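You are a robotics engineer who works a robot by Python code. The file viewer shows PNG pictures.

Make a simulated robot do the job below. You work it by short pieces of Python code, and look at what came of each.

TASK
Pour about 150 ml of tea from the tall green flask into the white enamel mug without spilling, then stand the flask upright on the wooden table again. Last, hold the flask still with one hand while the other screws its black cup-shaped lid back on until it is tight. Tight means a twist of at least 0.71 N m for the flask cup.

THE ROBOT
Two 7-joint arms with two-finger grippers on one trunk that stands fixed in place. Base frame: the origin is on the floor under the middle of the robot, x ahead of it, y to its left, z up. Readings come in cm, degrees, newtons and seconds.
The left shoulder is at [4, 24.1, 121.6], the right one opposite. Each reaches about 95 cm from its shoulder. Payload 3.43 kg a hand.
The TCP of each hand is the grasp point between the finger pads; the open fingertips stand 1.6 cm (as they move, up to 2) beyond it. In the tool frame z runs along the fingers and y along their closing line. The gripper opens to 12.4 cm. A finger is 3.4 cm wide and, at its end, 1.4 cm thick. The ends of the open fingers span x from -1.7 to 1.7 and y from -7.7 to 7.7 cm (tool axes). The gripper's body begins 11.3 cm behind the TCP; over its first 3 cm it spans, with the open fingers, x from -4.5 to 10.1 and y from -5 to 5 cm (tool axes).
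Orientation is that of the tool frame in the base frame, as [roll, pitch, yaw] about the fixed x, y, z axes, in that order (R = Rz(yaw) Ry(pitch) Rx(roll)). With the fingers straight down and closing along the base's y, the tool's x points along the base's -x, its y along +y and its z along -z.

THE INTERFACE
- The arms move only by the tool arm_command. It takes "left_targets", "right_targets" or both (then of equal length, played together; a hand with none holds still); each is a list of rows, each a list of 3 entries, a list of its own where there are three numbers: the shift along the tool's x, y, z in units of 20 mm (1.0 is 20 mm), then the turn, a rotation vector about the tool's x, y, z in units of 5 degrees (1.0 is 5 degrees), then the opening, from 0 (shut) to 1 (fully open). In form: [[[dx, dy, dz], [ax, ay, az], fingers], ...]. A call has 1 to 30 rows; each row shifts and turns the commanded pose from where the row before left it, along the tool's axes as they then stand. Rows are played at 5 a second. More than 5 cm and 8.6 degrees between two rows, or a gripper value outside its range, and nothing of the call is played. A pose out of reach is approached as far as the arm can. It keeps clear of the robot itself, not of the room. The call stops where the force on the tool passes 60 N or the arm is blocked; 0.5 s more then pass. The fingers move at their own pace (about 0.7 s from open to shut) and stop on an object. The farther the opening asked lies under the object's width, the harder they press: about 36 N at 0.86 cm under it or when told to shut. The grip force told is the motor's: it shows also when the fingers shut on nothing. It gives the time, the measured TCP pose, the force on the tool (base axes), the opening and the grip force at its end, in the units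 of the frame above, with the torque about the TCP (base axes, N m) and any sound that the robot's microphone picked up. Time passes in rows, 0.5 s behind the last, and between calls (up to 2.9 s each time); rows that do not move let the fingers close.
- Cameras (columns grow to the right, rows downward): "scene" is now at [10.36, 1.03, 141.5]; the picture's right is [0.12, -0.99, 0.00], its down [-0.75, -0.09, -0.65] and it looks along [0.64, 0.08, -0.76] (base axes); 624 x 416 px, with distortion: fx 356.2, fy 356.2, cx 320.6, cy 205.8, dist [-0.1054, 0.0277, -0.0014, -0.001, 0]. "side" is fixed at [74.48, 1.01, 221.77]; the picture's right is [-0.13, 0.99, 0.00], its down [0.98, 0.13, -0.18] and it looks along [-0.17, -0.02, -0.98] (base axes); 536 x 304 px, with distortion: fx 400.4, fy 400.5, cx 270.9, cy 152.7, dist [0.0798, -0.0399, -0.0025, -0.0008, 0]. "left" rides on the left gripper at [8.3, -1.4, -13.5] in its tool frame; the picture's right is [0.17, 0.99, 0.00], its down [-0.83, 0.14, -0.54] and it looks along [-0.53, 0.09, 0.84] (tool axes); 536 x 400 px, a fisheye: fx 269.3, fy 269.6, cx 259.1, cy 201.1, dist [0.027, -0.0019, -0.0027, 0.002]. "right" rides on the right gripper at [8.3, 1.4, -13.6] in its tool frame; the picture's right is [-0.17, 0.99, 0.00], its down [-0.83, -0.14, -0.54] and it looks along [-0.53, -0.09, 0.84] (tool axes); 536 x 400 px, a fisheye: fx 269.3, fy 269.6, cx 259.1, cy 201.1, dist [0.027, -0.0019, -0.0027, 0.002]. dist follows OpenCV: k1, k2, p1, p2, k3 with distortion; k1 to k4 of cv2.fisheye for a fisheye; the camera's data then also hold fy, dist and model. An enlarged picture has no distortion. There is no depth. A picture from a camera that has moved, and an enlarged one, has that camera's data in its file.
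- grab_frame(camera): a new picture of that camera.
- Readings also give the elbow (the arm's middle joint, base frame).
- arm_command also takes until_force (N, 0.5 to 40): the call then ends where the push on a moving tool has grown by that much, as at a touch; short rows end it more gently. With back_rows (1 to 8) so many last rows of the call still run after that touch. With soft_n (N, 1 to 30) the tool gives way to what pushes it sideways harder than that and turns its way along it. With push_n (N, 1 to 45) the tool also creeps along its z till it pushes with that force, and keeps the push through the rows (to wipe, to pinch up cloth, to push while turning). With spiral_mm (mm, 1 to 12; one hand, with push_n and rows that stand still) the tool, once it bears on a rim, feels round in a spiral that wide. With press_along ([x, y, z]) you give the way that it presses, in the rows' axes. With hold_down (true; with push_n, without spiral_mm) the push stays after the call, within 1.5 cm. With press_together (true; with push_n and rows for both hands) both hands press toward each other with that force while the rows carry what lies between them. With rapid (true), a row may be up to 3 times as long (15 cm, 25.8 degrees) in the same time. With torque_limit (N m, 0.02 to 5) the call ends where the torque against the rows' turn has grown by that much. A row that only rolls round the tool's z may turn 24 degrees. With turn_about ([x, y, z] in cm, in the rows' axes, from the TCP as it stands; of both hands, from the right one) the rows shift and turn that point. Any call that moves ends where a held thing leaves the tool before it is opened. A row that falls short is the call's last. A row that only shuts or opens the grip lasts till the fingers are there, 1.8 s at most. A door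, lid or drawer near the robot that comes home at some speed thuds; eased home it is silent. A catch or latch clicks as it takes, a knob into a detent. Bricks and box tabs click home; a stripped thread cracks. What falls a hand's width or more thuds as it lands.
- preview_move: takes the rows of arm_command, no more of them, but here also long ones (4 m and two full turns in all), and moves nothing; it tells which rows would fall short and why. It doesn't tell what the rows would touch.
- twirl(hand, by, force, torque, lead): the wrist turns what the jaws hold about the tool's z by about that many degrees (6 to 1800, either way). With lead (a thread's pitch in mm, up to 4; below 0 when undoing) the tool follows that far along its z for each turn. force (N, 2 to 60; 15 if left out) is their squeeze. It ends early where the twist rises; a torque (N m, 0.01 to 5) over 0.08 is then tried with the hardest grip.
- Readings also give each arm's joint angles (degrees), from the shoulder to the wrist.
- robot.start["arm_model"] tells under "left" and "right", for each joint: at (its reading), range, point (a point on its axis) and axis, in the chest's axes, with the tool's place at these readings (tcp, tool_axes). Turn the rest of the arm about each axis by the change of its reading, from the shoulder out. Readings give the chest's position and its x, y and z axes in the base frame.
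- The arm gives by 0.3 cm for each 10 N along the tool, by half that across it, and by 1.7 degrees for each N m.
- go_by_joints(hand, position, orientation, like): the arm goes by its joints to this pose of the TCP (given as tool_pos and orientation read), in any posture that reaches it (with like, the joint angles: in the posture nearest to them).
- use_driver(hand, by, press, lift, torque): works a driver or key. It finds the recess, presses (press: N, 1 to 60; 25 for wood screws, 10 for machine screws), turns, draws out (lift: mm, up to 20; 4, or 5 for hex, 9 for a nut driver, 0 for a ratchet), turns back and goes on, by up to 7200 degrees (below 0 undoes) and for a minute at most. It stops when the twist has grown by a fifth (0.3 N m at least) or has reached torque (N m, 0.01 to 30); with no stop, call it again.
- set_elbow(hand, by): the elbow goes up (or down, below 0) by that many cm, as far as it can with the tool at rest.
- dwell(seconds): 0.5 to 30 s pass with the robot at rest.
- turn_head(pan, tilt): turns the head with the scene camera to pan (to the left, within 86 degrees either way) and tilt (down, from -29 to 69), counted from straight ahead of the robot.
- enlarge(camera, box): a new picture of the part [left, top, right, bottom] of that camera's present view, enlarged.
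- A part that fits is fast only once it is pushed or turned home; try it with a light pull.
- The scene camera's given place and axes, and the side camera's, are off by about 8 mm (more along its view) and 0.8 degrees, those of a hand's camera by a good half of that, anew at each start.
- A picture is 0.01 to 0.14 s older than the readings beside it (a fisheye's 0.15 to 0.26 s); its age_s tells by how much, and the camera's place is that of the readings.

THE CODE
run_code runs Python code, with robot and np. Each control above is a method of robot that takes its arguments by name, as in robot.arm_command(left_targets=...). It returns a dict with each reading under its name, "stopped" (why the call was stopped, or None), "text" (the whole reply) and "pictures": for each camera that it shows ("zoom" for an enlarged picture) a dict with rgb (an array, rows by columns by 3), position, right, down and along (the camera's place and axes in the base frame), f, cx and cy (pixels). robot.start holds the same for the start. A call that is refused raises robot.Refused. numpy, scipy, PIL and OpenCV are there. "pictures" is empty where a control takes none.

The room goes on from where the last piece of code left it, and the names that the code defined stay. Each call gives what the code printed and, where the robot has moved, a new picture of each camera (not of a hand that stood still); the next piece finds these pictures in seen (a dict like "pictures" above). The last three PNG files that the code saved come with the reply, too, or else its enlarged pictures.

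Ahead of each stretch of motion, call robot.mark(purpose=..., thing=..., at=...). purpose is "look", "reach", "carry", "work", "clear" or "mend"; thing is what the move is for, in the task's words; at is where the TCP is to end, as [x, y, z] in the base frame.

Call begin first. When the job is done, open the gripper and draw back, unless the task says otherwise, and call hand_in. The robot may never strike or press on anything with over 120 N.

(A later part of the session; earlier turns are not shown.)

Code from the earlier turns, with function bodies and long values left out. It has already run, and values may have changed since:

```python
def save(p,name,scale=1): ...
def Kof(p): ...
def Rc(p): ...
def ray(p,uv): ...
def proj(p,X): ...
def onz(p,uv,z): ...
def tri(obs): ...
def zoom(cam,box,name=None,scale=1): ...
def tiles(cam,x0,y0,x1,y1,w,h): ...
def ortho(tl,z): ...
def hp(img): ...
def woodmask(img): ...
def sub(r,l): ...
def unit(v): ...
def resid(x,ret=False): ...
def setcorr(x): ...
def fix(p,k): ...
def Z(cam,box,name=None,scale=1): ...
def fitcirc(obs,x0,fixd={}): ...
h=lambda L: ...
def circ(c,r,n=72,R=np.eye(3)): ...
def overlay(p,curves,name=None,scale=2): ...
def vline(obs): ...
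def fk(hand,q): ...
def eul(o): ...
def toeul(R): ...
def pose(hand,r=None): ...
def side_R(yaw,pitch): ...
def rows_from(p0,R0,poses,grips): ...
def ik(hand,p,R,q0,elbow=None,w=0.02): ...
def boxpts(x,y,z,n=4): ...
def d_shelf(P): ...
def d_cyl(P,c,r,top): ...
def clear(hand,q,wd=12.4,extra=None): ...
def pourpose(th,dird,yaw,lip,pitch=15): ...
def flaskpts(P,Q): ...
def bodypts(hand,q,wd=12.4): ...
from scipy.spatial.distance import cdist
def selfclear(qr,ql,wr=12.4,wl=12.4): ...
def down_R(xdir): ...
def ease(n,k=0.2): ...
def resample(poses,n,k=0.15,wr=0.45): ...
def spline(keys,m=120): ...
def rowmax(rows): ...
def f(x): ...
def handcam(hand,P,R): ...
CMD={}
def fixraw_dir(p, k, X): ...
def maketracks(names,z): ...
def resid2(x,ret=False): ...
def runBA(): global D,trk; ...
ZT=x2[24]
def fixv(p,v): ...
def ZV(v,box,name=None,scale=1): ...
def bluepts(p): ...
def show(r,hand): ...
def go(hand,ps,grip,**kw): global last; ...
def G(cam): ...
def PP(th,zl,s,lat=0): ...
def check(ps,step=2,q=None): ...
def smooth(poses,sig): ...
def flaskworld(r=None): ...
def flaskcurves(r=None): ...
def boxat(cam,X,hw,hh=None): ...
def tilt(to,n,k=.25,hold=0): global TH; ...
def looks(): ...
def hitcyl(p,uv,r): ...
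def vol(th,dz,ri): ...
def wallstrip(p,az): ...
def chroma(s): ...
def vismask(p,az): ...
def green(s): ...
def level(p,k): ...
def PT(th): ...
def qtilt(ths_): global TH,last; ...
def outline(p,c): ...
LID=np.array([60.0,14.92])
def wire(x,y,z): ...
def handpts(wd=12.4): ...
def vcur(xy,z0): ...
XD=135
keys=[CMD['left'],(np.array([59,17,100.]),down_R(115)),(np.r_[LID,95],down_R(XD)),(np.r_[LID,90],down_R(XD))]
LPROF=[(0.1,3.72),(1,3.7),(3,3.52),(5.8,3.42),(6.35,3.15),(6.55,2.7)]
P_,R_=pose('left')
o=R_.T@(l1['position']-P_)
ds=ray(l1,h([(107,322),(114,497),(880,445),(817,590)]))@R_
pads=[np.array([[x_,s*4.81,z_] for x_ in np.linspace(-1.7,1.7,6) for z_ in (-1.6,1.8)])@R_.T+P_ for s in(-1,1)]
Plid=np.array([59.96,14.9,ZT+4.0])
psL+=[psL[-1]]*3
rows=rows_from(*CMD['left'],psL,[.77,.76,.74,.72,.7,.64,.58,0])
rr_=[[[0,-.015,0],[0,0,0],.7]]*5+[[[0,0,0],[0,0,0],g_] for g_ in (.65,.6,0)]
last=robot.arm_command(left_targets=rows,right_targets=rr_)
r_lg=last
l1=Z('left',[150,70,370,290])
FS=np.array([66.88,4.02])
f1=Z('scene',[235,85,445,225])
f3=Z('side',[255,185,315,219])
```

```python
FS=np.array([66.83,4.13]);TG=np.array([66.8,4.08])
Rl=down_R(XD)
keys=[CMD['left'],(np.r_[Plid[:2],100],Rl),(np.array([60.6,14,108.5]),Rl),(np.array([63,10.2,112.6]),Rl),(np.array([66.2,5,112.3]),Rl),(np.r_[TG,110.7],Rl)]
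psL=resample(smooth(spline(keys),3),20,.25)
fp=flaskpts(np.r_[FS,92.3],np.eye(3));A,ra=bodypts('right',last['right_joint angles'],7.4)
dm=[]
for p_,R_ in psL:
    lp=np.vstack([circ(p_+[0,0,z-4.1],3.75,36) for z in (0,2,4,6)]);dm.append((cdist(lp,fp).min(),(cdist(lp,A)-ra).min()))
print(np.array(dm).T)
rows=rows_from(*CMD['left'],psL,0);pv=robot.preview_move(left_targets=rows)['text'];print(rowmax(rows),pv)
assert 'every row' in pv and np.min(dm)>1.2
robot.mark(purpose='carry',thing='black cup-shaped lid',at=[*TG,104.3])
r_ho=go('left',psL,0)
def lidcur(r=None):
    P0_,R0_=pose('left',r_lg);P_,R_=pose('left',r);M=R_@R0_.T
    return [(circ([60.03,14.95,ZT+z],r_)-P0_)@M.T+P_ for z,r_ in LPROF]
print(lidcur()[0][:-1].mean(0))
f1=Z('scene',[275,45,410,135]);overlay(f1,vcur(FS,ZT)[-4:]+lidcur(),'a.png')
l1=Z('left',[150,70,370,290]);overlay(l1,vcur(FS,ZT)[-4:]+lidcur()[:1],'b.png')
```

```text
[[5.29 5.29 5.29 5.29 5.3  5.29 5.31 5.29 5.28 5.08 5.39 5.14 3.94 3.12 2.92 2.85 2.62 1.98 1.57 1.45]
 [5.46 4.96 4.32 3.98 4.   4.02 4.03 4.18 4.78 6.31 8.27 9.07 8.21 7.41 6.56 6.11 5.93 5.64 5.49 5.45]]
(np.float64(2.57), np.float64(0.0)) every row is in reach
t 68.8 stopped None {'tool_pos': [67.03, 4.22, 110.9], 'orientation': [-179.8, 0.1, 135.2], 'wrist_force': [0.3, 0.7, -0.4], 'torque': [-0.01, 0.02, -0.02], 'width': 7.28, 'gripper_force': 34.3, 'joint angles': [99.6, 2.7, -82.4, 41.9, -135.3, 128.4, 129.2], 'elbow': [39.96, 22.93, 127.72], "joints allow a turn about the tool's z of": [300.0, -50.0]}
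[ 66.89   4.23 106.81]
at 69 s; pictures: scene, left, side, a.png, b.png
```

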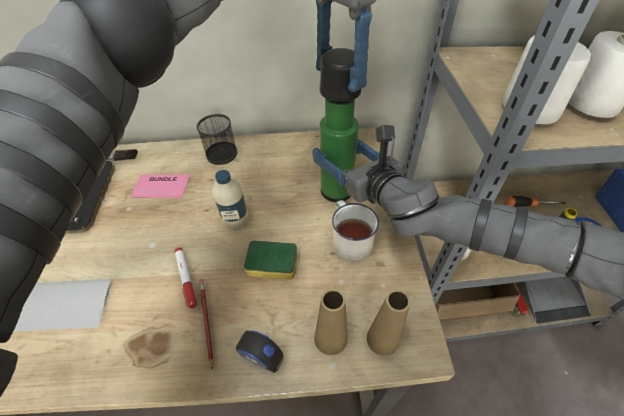

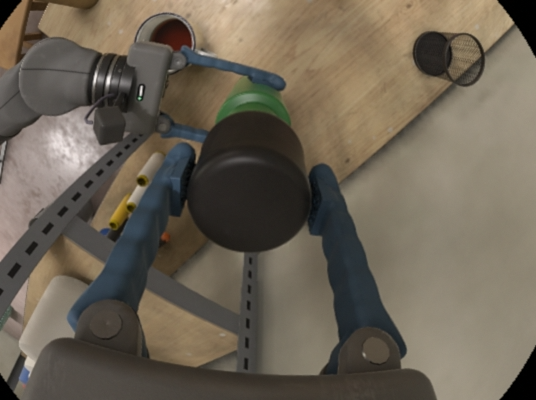

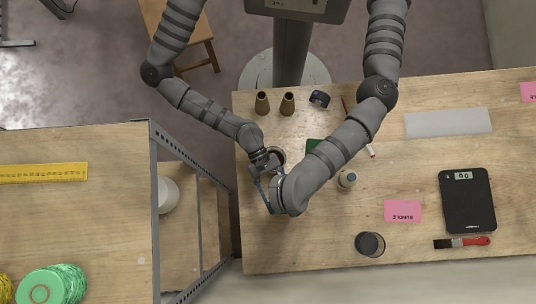

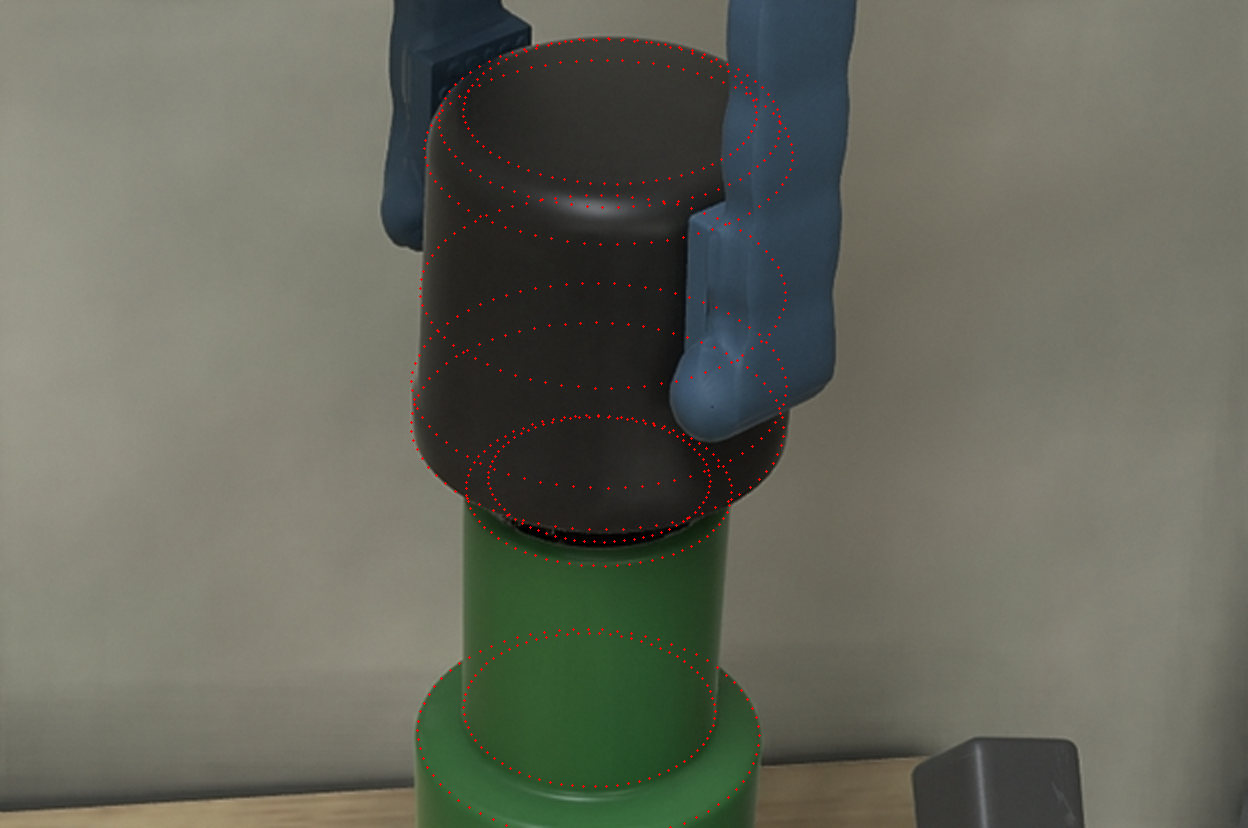

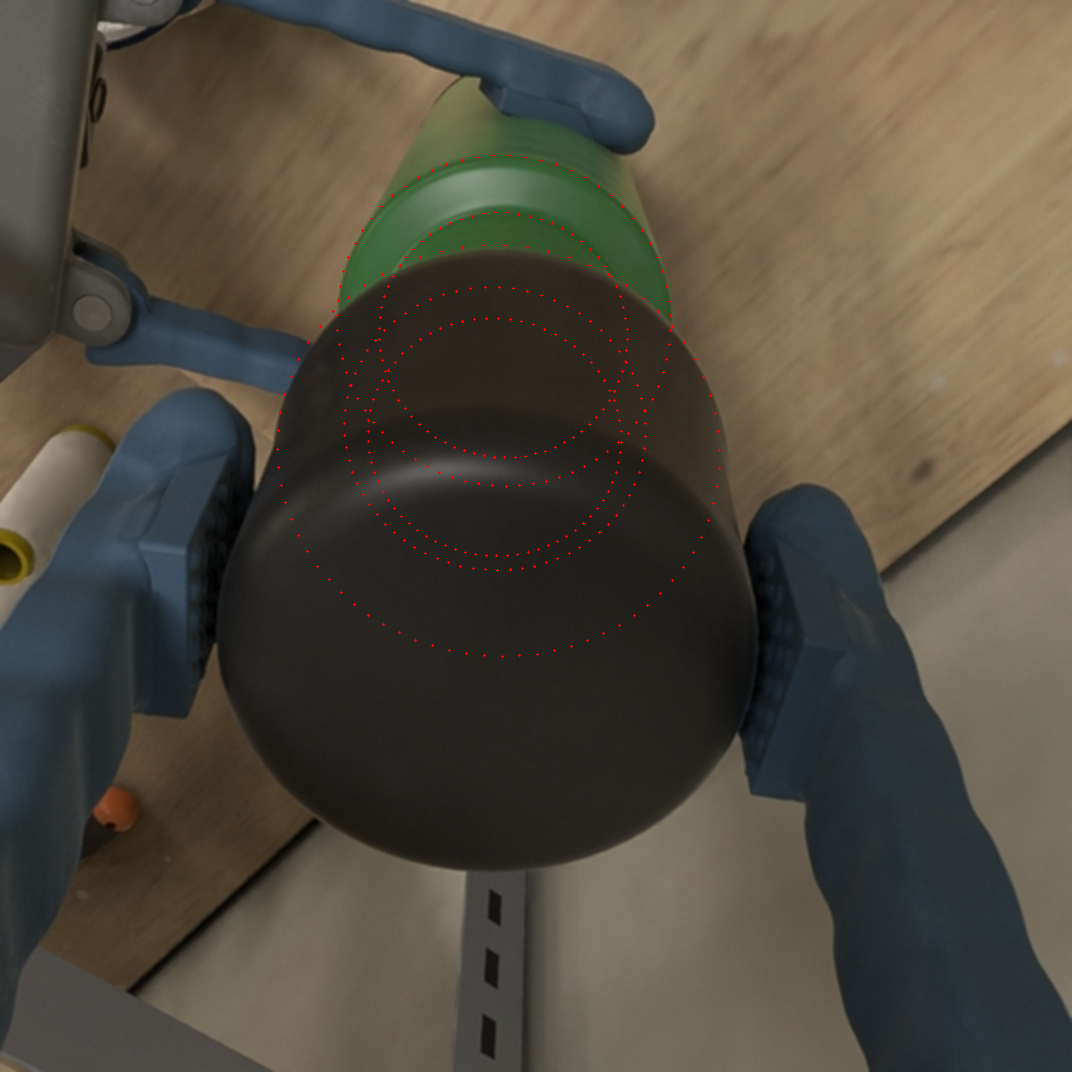

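```python
TG2=TG+[-.05,-.05]
zs_=list(np.arange(110.25,105.2,-.45))+list(np.arange(105.1,103.3,-.15))
r_t=go('left',[(np.r_[TG2,z],Rl) for z in zs_],0,until_force=4);show(last,'right')
print(lidcur()[0][:-1].mean(0))
f1=Z('scene',[275,60,410,150]);overlay(f1,vcur(FS,ZT)[-4:]+lidcur(),'a.png')
```

```text
t 73.0 stopped stopped in row 19 (left hand): the force on the tool changed by as much as was asked; the commanded pose now lies on the row's line, as far along as the tool got {'tool_pos': [67.01, 4.18, 104.7], 'orientation': [-179.7, 0.1, 135.2], 'wrist_force': [0.0, 0.7, -0.2], 'torque': [-0.05, 0.12, 0.05], 'width': 7.28, 'gripper_force': 34.5, 'joint angles': [93.2, 5.0, -80.9, 47.8, -136.2, 122.8, 135.4], 'elbow': [40.79, 24.19, 124.1], "joints allow a turn about the tool's z of": [310.0, -40.0]}
t 73.0 stopped stopped in row 19 (left hand): the force on the tool changed by as much as was asked; the commanded pose now lies on the row's line, as far along as the tool got {'tool_pos': [67.05, 4.12, 92.16], 'orientation': [179.8, -74.9, 35.3], 'wrist_force': [0.5, -1.3, -0.2], 'torque': [0.0, -0.01, -0.02], 'width': 7.1, 'gripper_force': 35.1, 'joint angles': [61.1, 28.6, -88.4, 95.9, -3.1, -39.2, -85.9], 'elbow': [33.34, -38.67, 105.19]}
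[ 66.86   4.18 100.61]
at 73 s; pictures: scene, left, side, a.png
```

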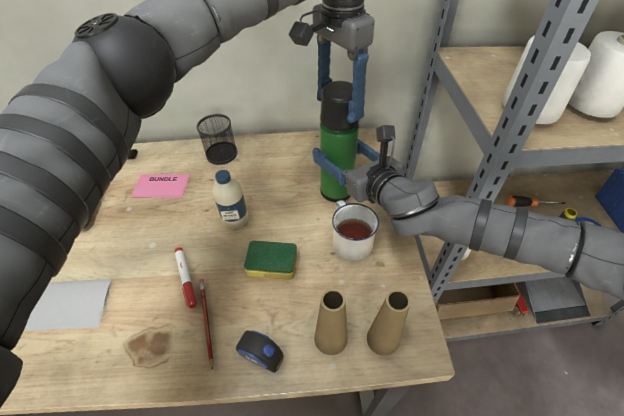

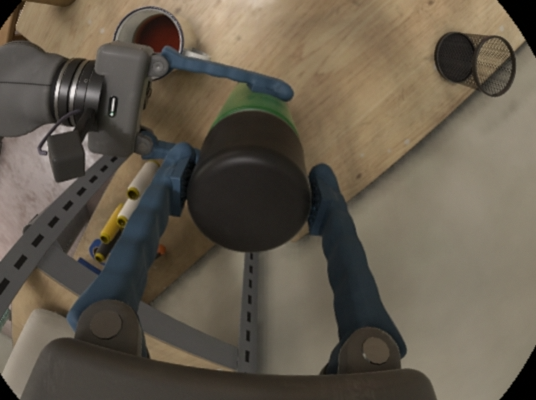

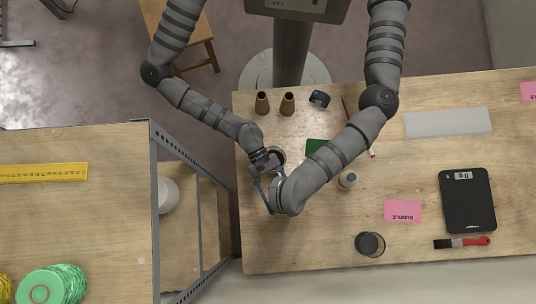

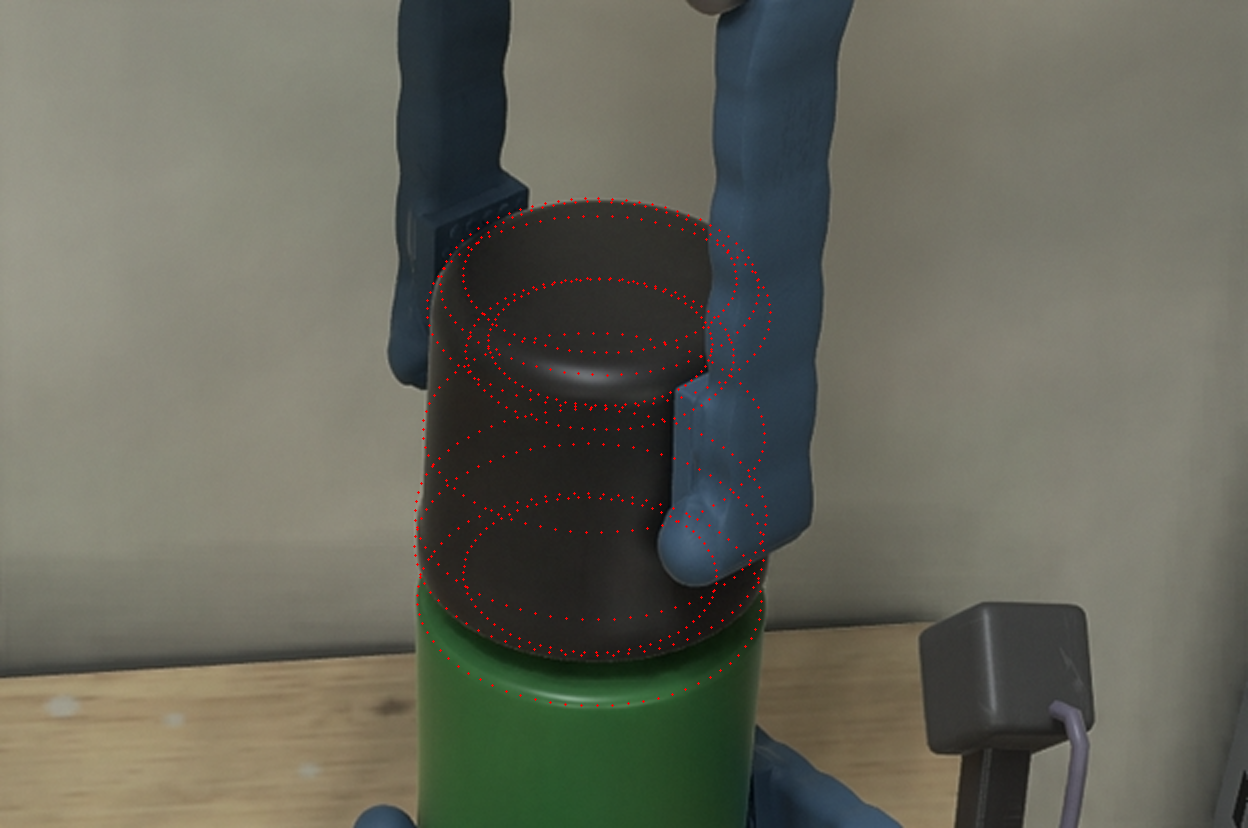

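```python
robot.mark(purpose='work',thing='black cup-shaped lid',at=[*TG2,104.1])
rows=[[[0,0,0],[0,0,a_/5],0] for a_ in [0,4,8]+[12]*23+[8,4]]
last=robot.arm_command(left_targets=rows,push_n=6,torque_limit=0.45);CMD['left']=pose('left');r_s1=last
show(last,'left');show(last,'right')
f1=Z('scene',[275,60,410,150]);overlay(f1,vcur(FS,ZT)[-4:-3],'a.png')
```

```text
t 79.2 stopped None {'tool_pos': [66.79, 4.16, 104.36], 'orientation': [-179.6, -0.1, -164.6], 'wrist_force': [-1.8, -1.7, 5.5], 'torque': [0.0, 0.08, 0.05], 'width': 7.28, 'gripper_force': 35.1, 'joint angles': [103.5, 4.4, -107.3, 48.1, -102.2, 105.4, -156.8], 'elbow': [40.02, 23.91, 129.22], "joints allow a turn about the tool's z of": [10.0, -340.0]}
t 79.2 stopped None {'tool_pos': [66.91, 4.06, 92.15], 'orientation': [179.8, -74.6, 35.3], 'wrist_force': [1.0, 1.1, -0.3], 'torque': [-0.05, 0.04, -0.06], 'width': 7.1, 'gripper_force': 35.3, 'joint angles': [61.3, 28.5, -88.5, 95.9, -2.8, -39.4, -86.0], 'elbow': [33.46, -38.75, 105.34]}
at 79 s; pictures: scene, left, side, a.png
```

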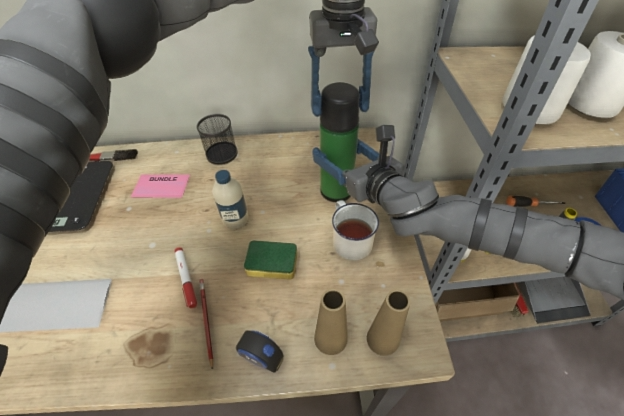

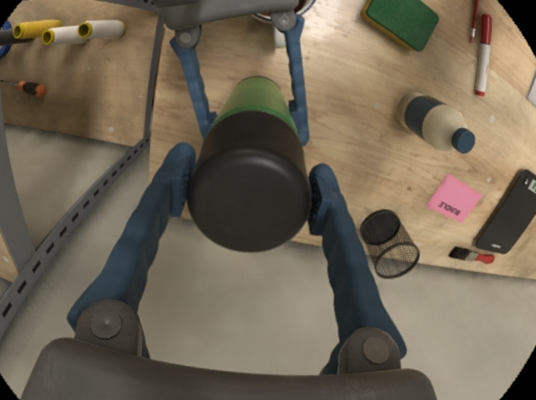

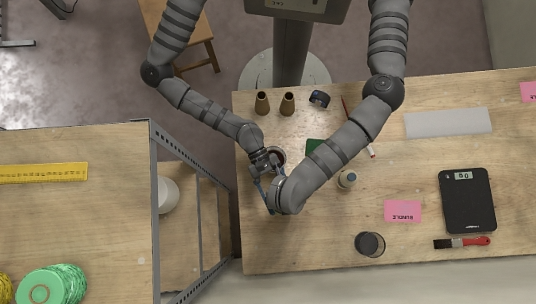

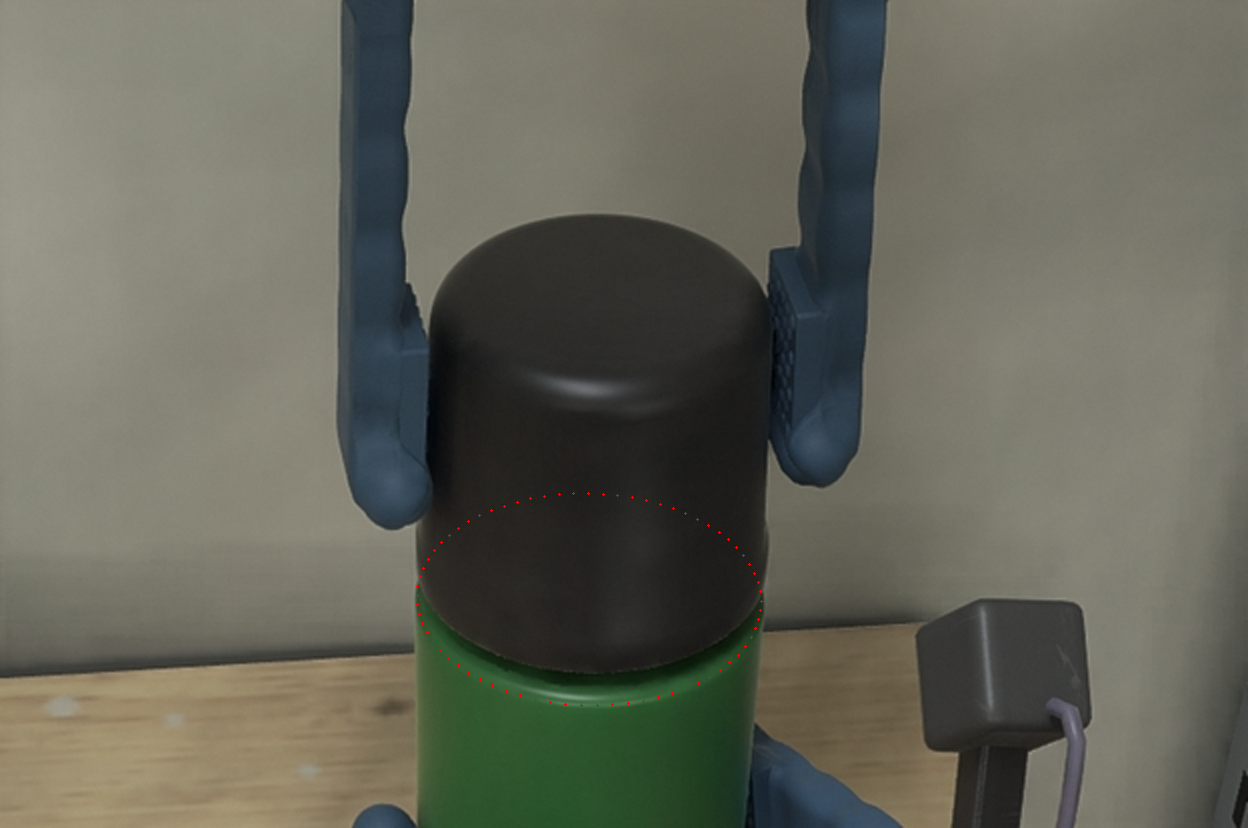

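```python
robot.mark(purpose='work',thing='black cup-shaped lid',at=[*TG2,104.1])
rows=[[[0,0,0],[0,0,0],.71]]+[[[0,0,0],[0,0,-a_/5],.71] for a_ in [16]+[23.9]*11+[14]]+[[[0,0,0],[0,0,0],0]]
last=robot.arm_command(left_targets=rows);show(last,'left')
assert not last['stopped']
rows=[[[0,0,0],[0,0,a_/5],0] for a_ in [4,8]+[10]*27+[6]]
last=robot.arm_command(left_targets=rows,push_n=6,torque_limit=0.4);CMD['left']=pose('left');r_s2=last
show(last,'left');show(last,'right')
f1=Z('scene',[275,60,410,150]);overlay(f1,vcur(FS,ZT)[-4:-3],'a.png')
```

```text
t 84.3 stopped None {'tool_pos': [66.98, 4.12, 104.09], 'orientation': [-179.9, -0.1, 128.2], 'wrist_force': [-0.1, 0.6, 0.2], 'torque': [0.02, -0.02, 0.02], 'width': 7.28, 'gripper_force': 35.4, 'joint angles': [95.9, 5.3, -89.0, 47.9, -125.8, 116.9, 131.9], 'elbow': [40.38, 24.33, 125.67], "joints allow a turn about the tool's z of": [300.0, -40.0]}
t 86.2 stopped stopped in row 7 (left hand): the torque grew by the amount asked; the commanded pose is now the measured one {'tool_pos': [66.94, 4.12, 104.04], 'orientation': [-179.9, -0.1, 85.1], 'wrist_force': [-0.1, 1.0, 0.0], 'torque': [0.01, -0.04, -0.77], 'width': 7.28, 'gripper_force': 35.2, 'joint angles': [97.8, 5.3, -93.7, 48.1, -119.7, 113.8, 90.4], 'elbow': [40.42, 24.42, 126.03], "joints allow a turn about the tool's z of": [260.0, -90.0]}
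t 86.2 stopped stopped in row 7 (left hand): the torque grew by the amount asked; the commanded pose is now the measured one {'tool_pos': [67.08, 4.19, 92.2], 'orientation': [179.9, -74.9, 36.1], 'wrist_force': [-0.4, -0.3, 0.6], 'torque': [0.02, 0.06, 0.76], 'width': 7.1, 'gripper_force': 35.6, 'joint angles': [61.3, 29.0, -88.6, 95.9, -3.7, -37.8, -86.1], 'elbow': [33.37, -38.94, 105.11]}
at 86 s; pictures: scene, left, side, a.png
```

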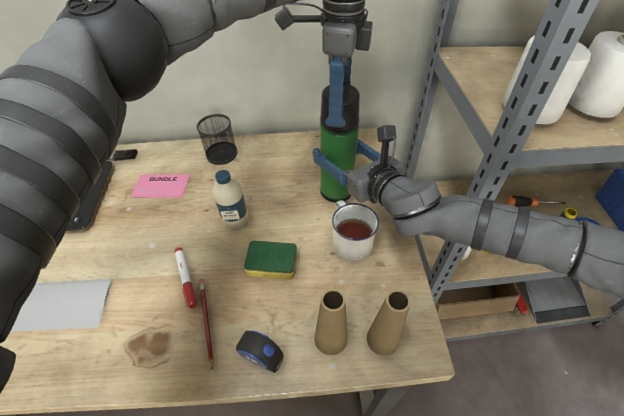

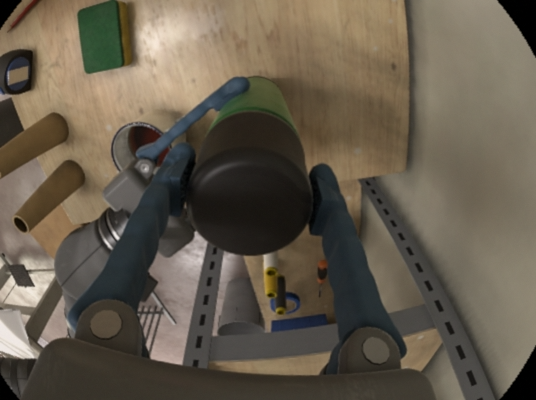

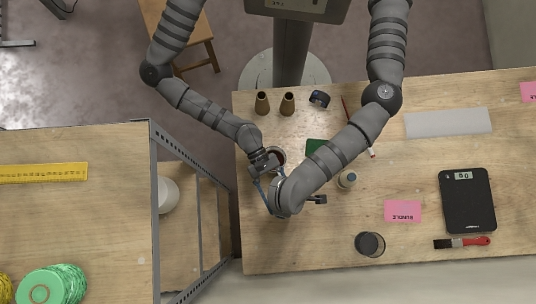

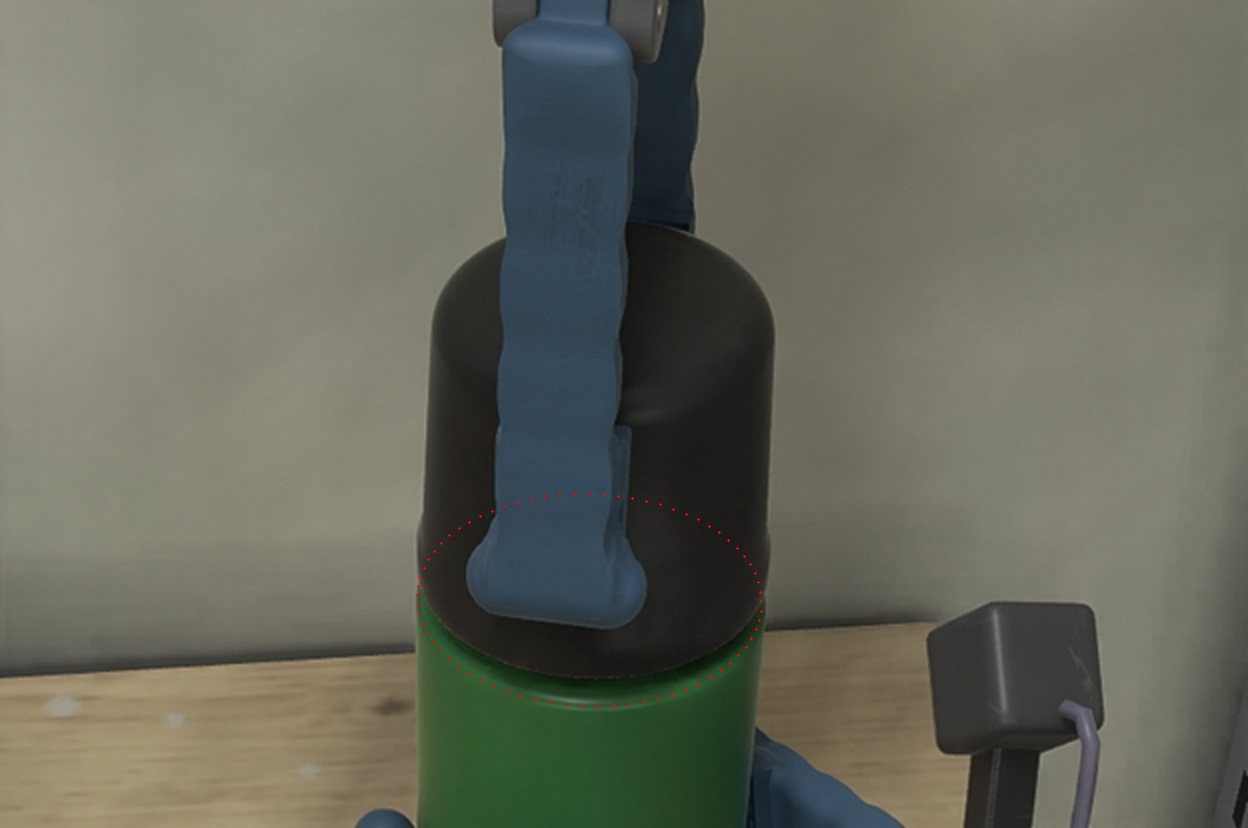

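```python
rows=[[[0,0,0],[0,0,1/5],0]]*8
last=robot.arm_command(left_targets=rows,torque_limit=0.17);CMD['left']=pose('left');r_s3=last
show(last,'left');show(last,'right')
f1=Z('scene',[275,60,410,150],'a.png',2);Z('right',[130,0,350,160],'b.png',2)
```

```text
t 87.6 stopped stopped in row 6 (left hand): the torque grew by the amount asked; the commanded pose is now the measured one {'tool_pos': [67.03, 4.16, 104.04], 'orientation': [-179.9, 0.0, 83.5], 'wrist_force': [-1.0, 0.0, 0.2], 'torque': [-0.03, 0.01, -0.01], 'width': 7.28, 'gripper_force': 36.2, 'joint angles': [97.9, 5.0, -94.1, 47.4, -119.4, 113.8, 88.4], 'elbow': [40.25, 24.23, 126.5], "joints allow a turn about the tool's z of": [260.0, -100.0]}
t 87.6 stopped stopped in row 6 (left hand): the torque grew by the amount asked; the commanded pose is now the measured one {'tool_pos': [67.04, 4.26, 92.18], 'orientation': [-179.6, -74.8, 33.5], 'wrist_force': [0.3, 1.1, 0.7], 'torque': [-0.02, 0.03, -0.05], 'width': 7.1, 'gripper_force': 35.3, 'joint angles': [60.6, 28.2, -88.0, 96.2, -2.7, -41.2, -85.5], 'elbow': [33.18, -38.44, 105.12]}
at 88 s; pictures: scene, side, a.png, b.png
```

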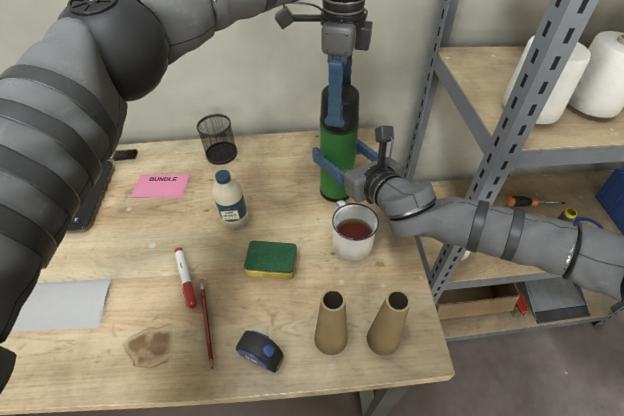

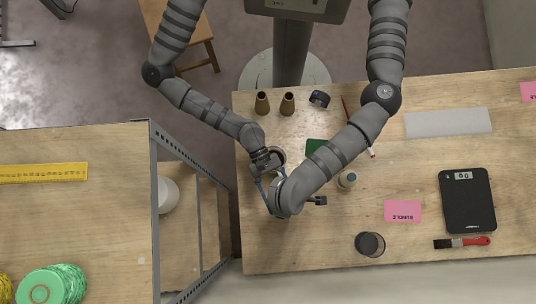

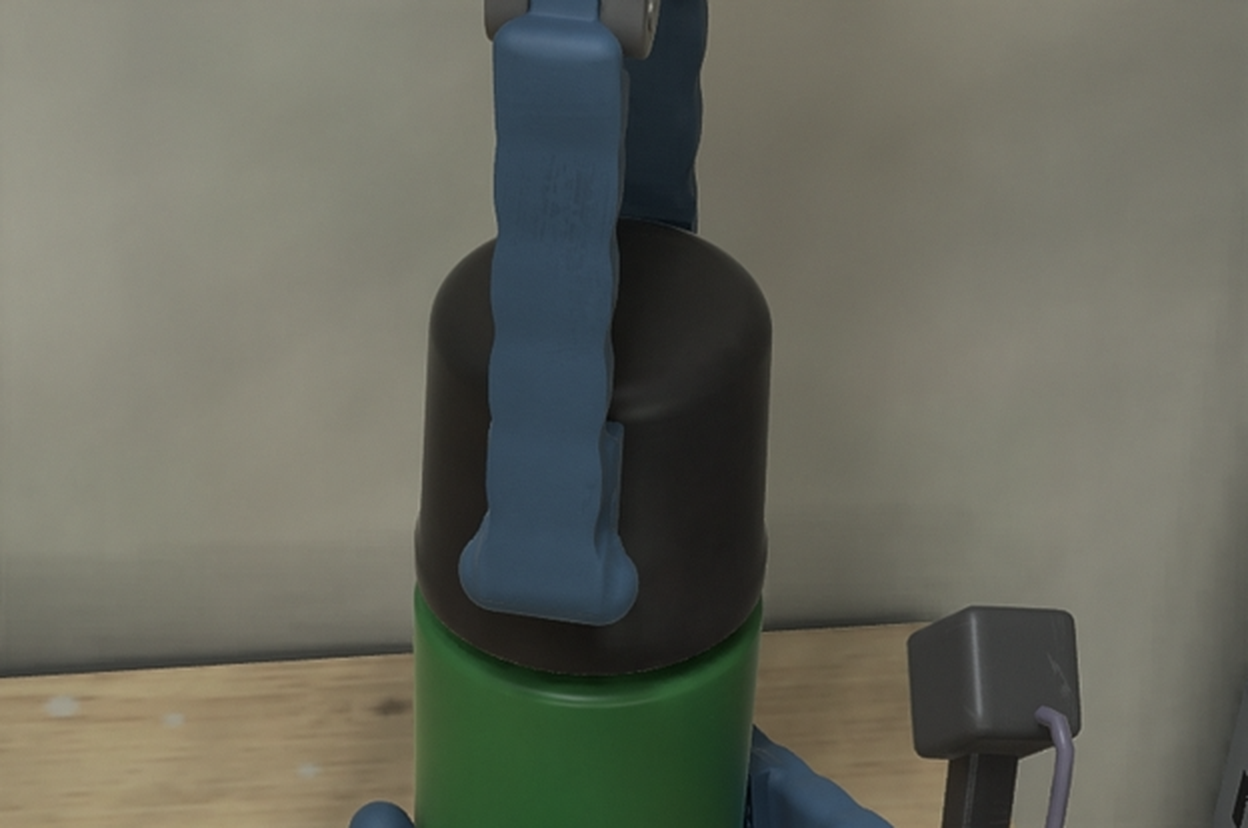

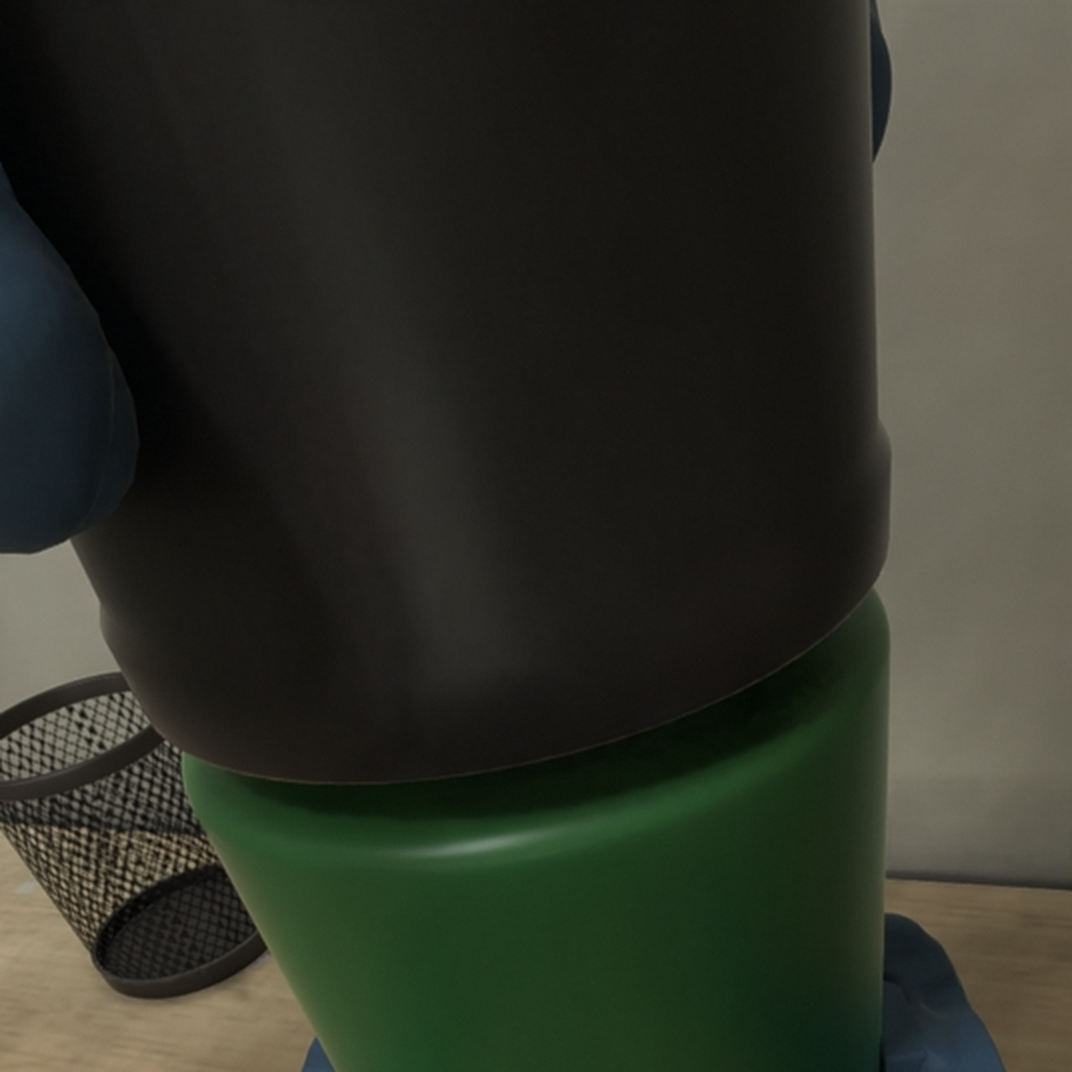

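```python
print([l for r_ in (r_s1,r_s2,r_s3) for l in r_['text'].split('\n') if 'sound' in l.lower() or 'heard' in l.lower()])
rows=[[[0,0,0],[0,0,1/5],0]]*14
last=robot.arm_command(left_targets=rows,torque_limit=0.82);CMD['left']=pose('left');r_s4=last
print(last['text'])
```

```text
[]
time_s: 89.9
left_tool_pos: [67.06, 4.17, 103.93]
left_orientation: [-179.7, -0.1, 79.9]
left_wrist_force: [-1.1, 0.7, 0.9]
left_torque: [0.03, 0.02, 0.06]
left_width: 7.28
left_gripper_force: 35.8
left_joint angles: [98.1, 4.8, -94.5, 47.1, -118.9, 113.6, 84.7]
left_elbow: [40.45, 24.16, 126.3]
right_tool_pos: [67.09, 4.27, 92.19]
right_orientation: [-179.2, -74.9, 31.9]
right_wrist_force: [0.3, 0.4, -0.7]
right_torque: [0.0, 0.0, -0.08]
right_width: 7.1
right_gripper_force: 35.1
right_joint angles: [60.1, 27.7, -87.4, 96.3, -2.3, -43.3, -84.9]
right_elbow: [33.46, -38.43, 104.83]
left joints allow a turn about the tool's z of: [260.0, -90.0]
chest position: [-0.01, 0.1, 121.63]
chest axes: [[1.0, -0.0001, 0.0], [0.0001, 1.0, 0.0], [0.0, 0.0, 1.0]]
head pan, tilt: [7.1, 49.5]
stopped in row 6 (left hand): the torque grew by the amount asked; the commanded pose is now the measured one
at 90 s; pictures: scene, left, side
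```

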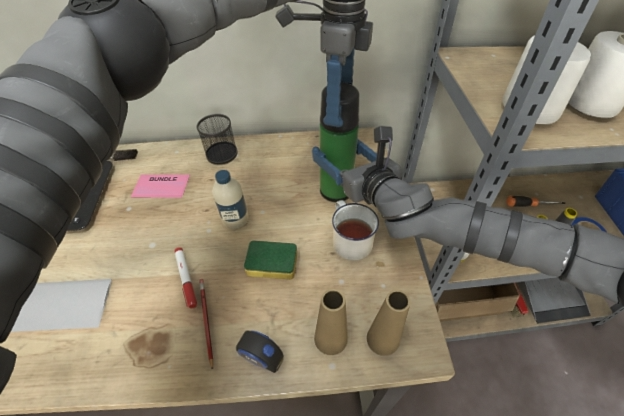

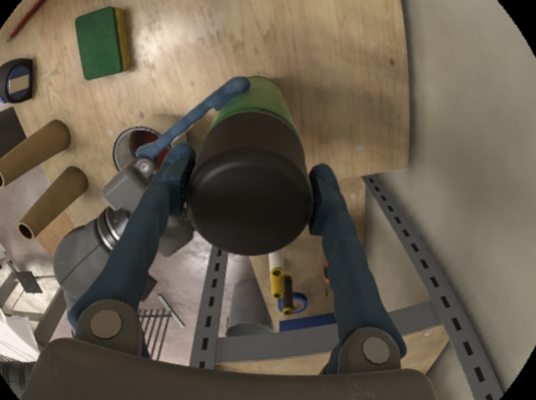

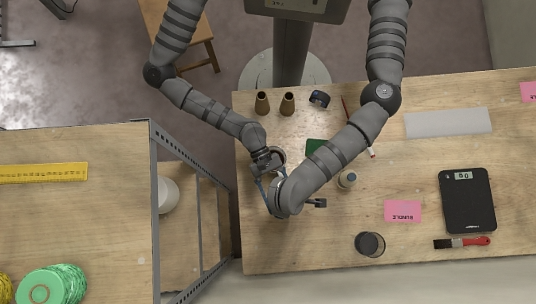

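```python
CMD['right']=pose('right');PL_,RL_=CMD['left'];PR_,RR_=CMD['right']
psL=[CMD['left']]*3+resample(smooth(spline([CMD['left'],(PL_+[0,0,7],RL_),(PL_+[-5,5,11],RL_),(np.array([51,22,117.]),RL_)]),5),14,.25)
psR=[CMD['right']]*4+resample(smooth(spline([CMD['right'],(PR_-7*RR_[:,2]+[0,0,2],RR_),(np.array([54,-6,106.]),RR_)]),8),13,.3)
q=last['right_joint angles']
for p_,R_ in psR[4::3]:
    q,e=ik('right',p_,R_,q,elbow=np.array([30,-44,106]),w=.05);cl=clear('right',q);print(q.round(0),cl);assert min(cl.values())>2
rl=rows_from(*CMD['left'],psL,[.7,.85]+[1]*15);rr_=rows_from(*CMD['right'],psR,[0,.65,.85]+[1]*14)
pv=robot.preview_move(left_targets=rl,right_targets=rr_)['text'];print(pv);assert 'every row' in pv
robot.mark(purpose='clear',thing='tall green flask',at=psR[-1][0].tolist())
last=robot.arm_command(left_targets=rl,right_targets=rr_);CMD['left']=psL[-1];CMD['right']=psR[-1]
print(last['text'])
Z('scene',[230,70,470,230],'a.png',2);Z('scene',[300,190,440,283],'b.png',2)
```

```text
[ 59.  28. -87.  97.  -2. -43. -86.] {'shelf': 9.9, 'cone1': 10.5, 'cone2': 6.0, 'mug': 2.5, 'oil': 12.4, 'lid': 4.3, 'table': 9.9}
[ 59.  34. -86. 107.   1. -49. -87.] {'shelf': 11.8, 'cone1': 9.9, 'cone2': 4.7, 'mug': 4.6, 'oil': 13.0, 'lid': 6.5, 'table': 12.1}
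[ 58.  42. -82. 121.   8. -55. -91.] {'shelf': 9.8, 'cone1': 11.5, 'cone2': 6.2, 'mug': 8.6, 'oil': 16.2, 'lid': 12.2, 'table': 16.4}
[ 53.  48. -71. 133.  19. -60. -98.] {'shelf': 8.9, 'cone1': 13.2, 'cone2': 9.8, 'mug': 13.4, 'oil': 21.1, 'lid': 18.9, 'table': 20.8}
[  50.   50.  -64.  136.   25.  -62. -102.] {'shelf': 8.4, 'cone1': 14.8, 'cone2': 11.8, 'mug': 15.6, 'oil': 23.3, 'lid': 21.7, 'table': 20.4}
every row is in reach
time_s: 95.4
left_tool_pos: [50.89, 21.8, 116.94]
left_orientation: [-179.8, -0.1, 79.9]
left_wrist_force: [-0.3, 0.3, -0.4]
left_torque: [0.01, 0.0, -0.02]
left_width: 12.35
left_gripper_force: 0.0
left_joint angles: [115.3, 43.1, -93.2, 97.1, -114.9, 127.2, 90.2]
left_elbow: [29.96, 46.76, 133.69]
right_tool_pos: [53.82, -6.15, 106.0]
right_orientation: [-179.9, -74.9, 32.6]
right_wrist_force: [-0.4, 0.0, 0.0]
right_torque: [0.0, 0.02, 0.0]
right_width: 12.41
right_gripper_force: 0.0
right_joint angles: [67.8, 52.9, -84.1, 136.5, 19.0, -61.0, -87.5]
right_elbow: [26.62, -51.49, 112.6]
left joints allow a turn about the tool's z of: [260.0, -100.0]
right joints allow a turn about the tool's z of: [290.0, -140.0]
chest position: [-0.01, 0.1, 121.63]
chest axes: [[1.0, 0.0, 0.0], [0.0, 1.0, 0.0], [0.0, 0.0, 1.0]]
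head pan, tilt: [7.1, 49.5]
at 95 s; pictures: scene, right, left, side, a.png, b.png
```

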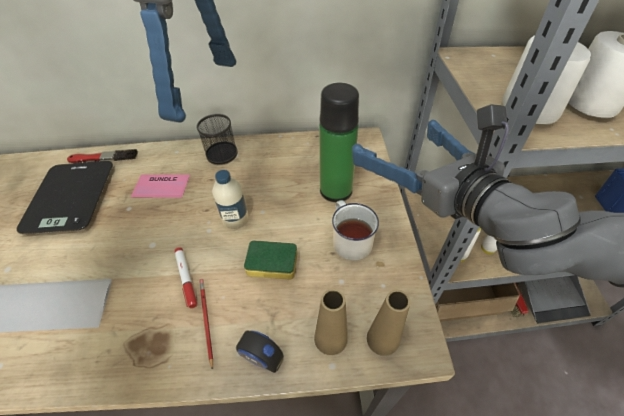

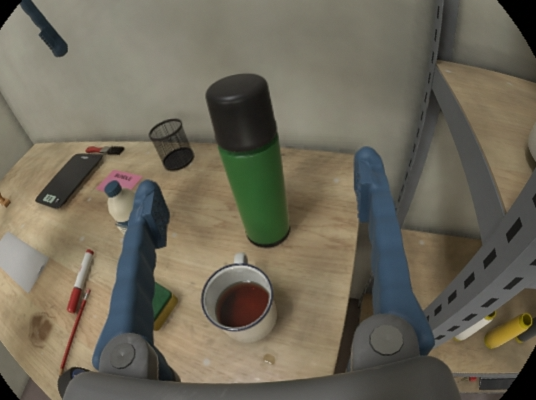

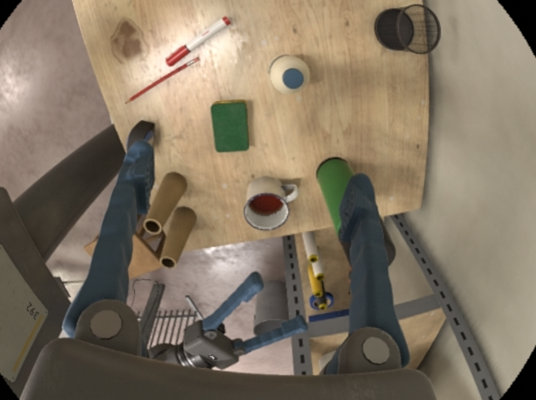

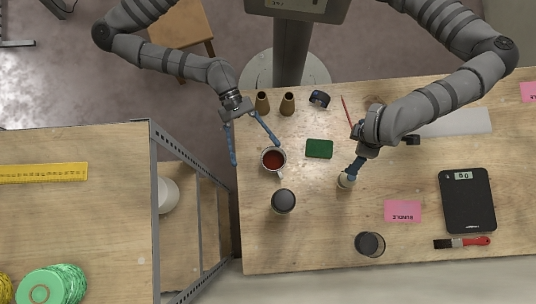

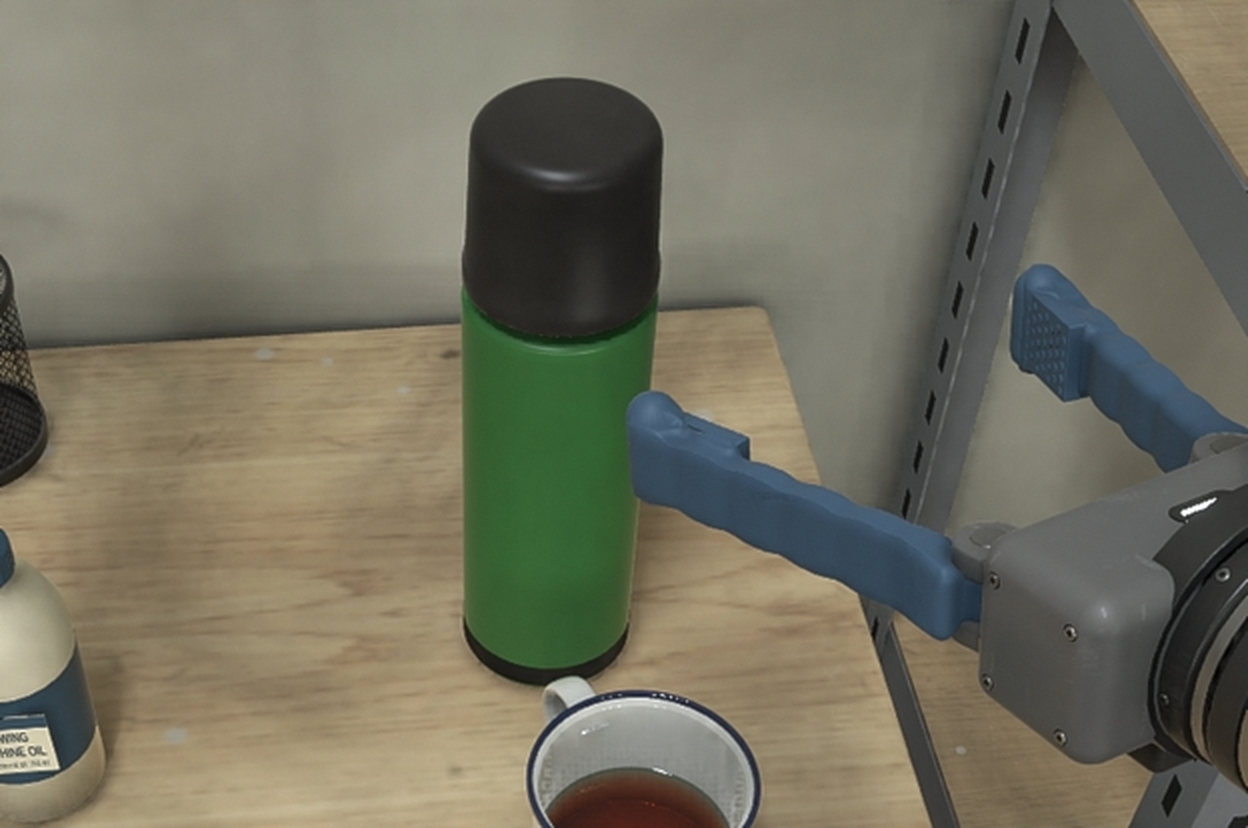

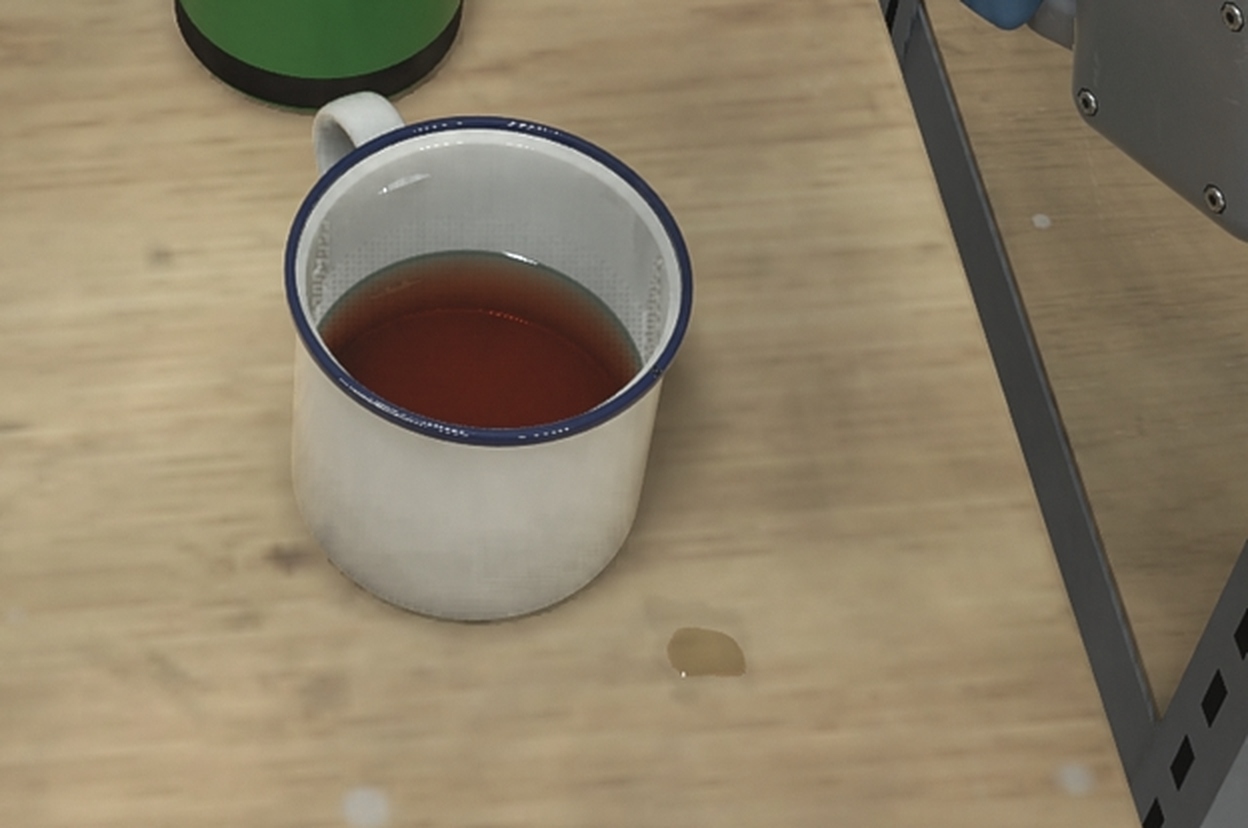

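Request:
hand_in()

```text
Handed in.
```

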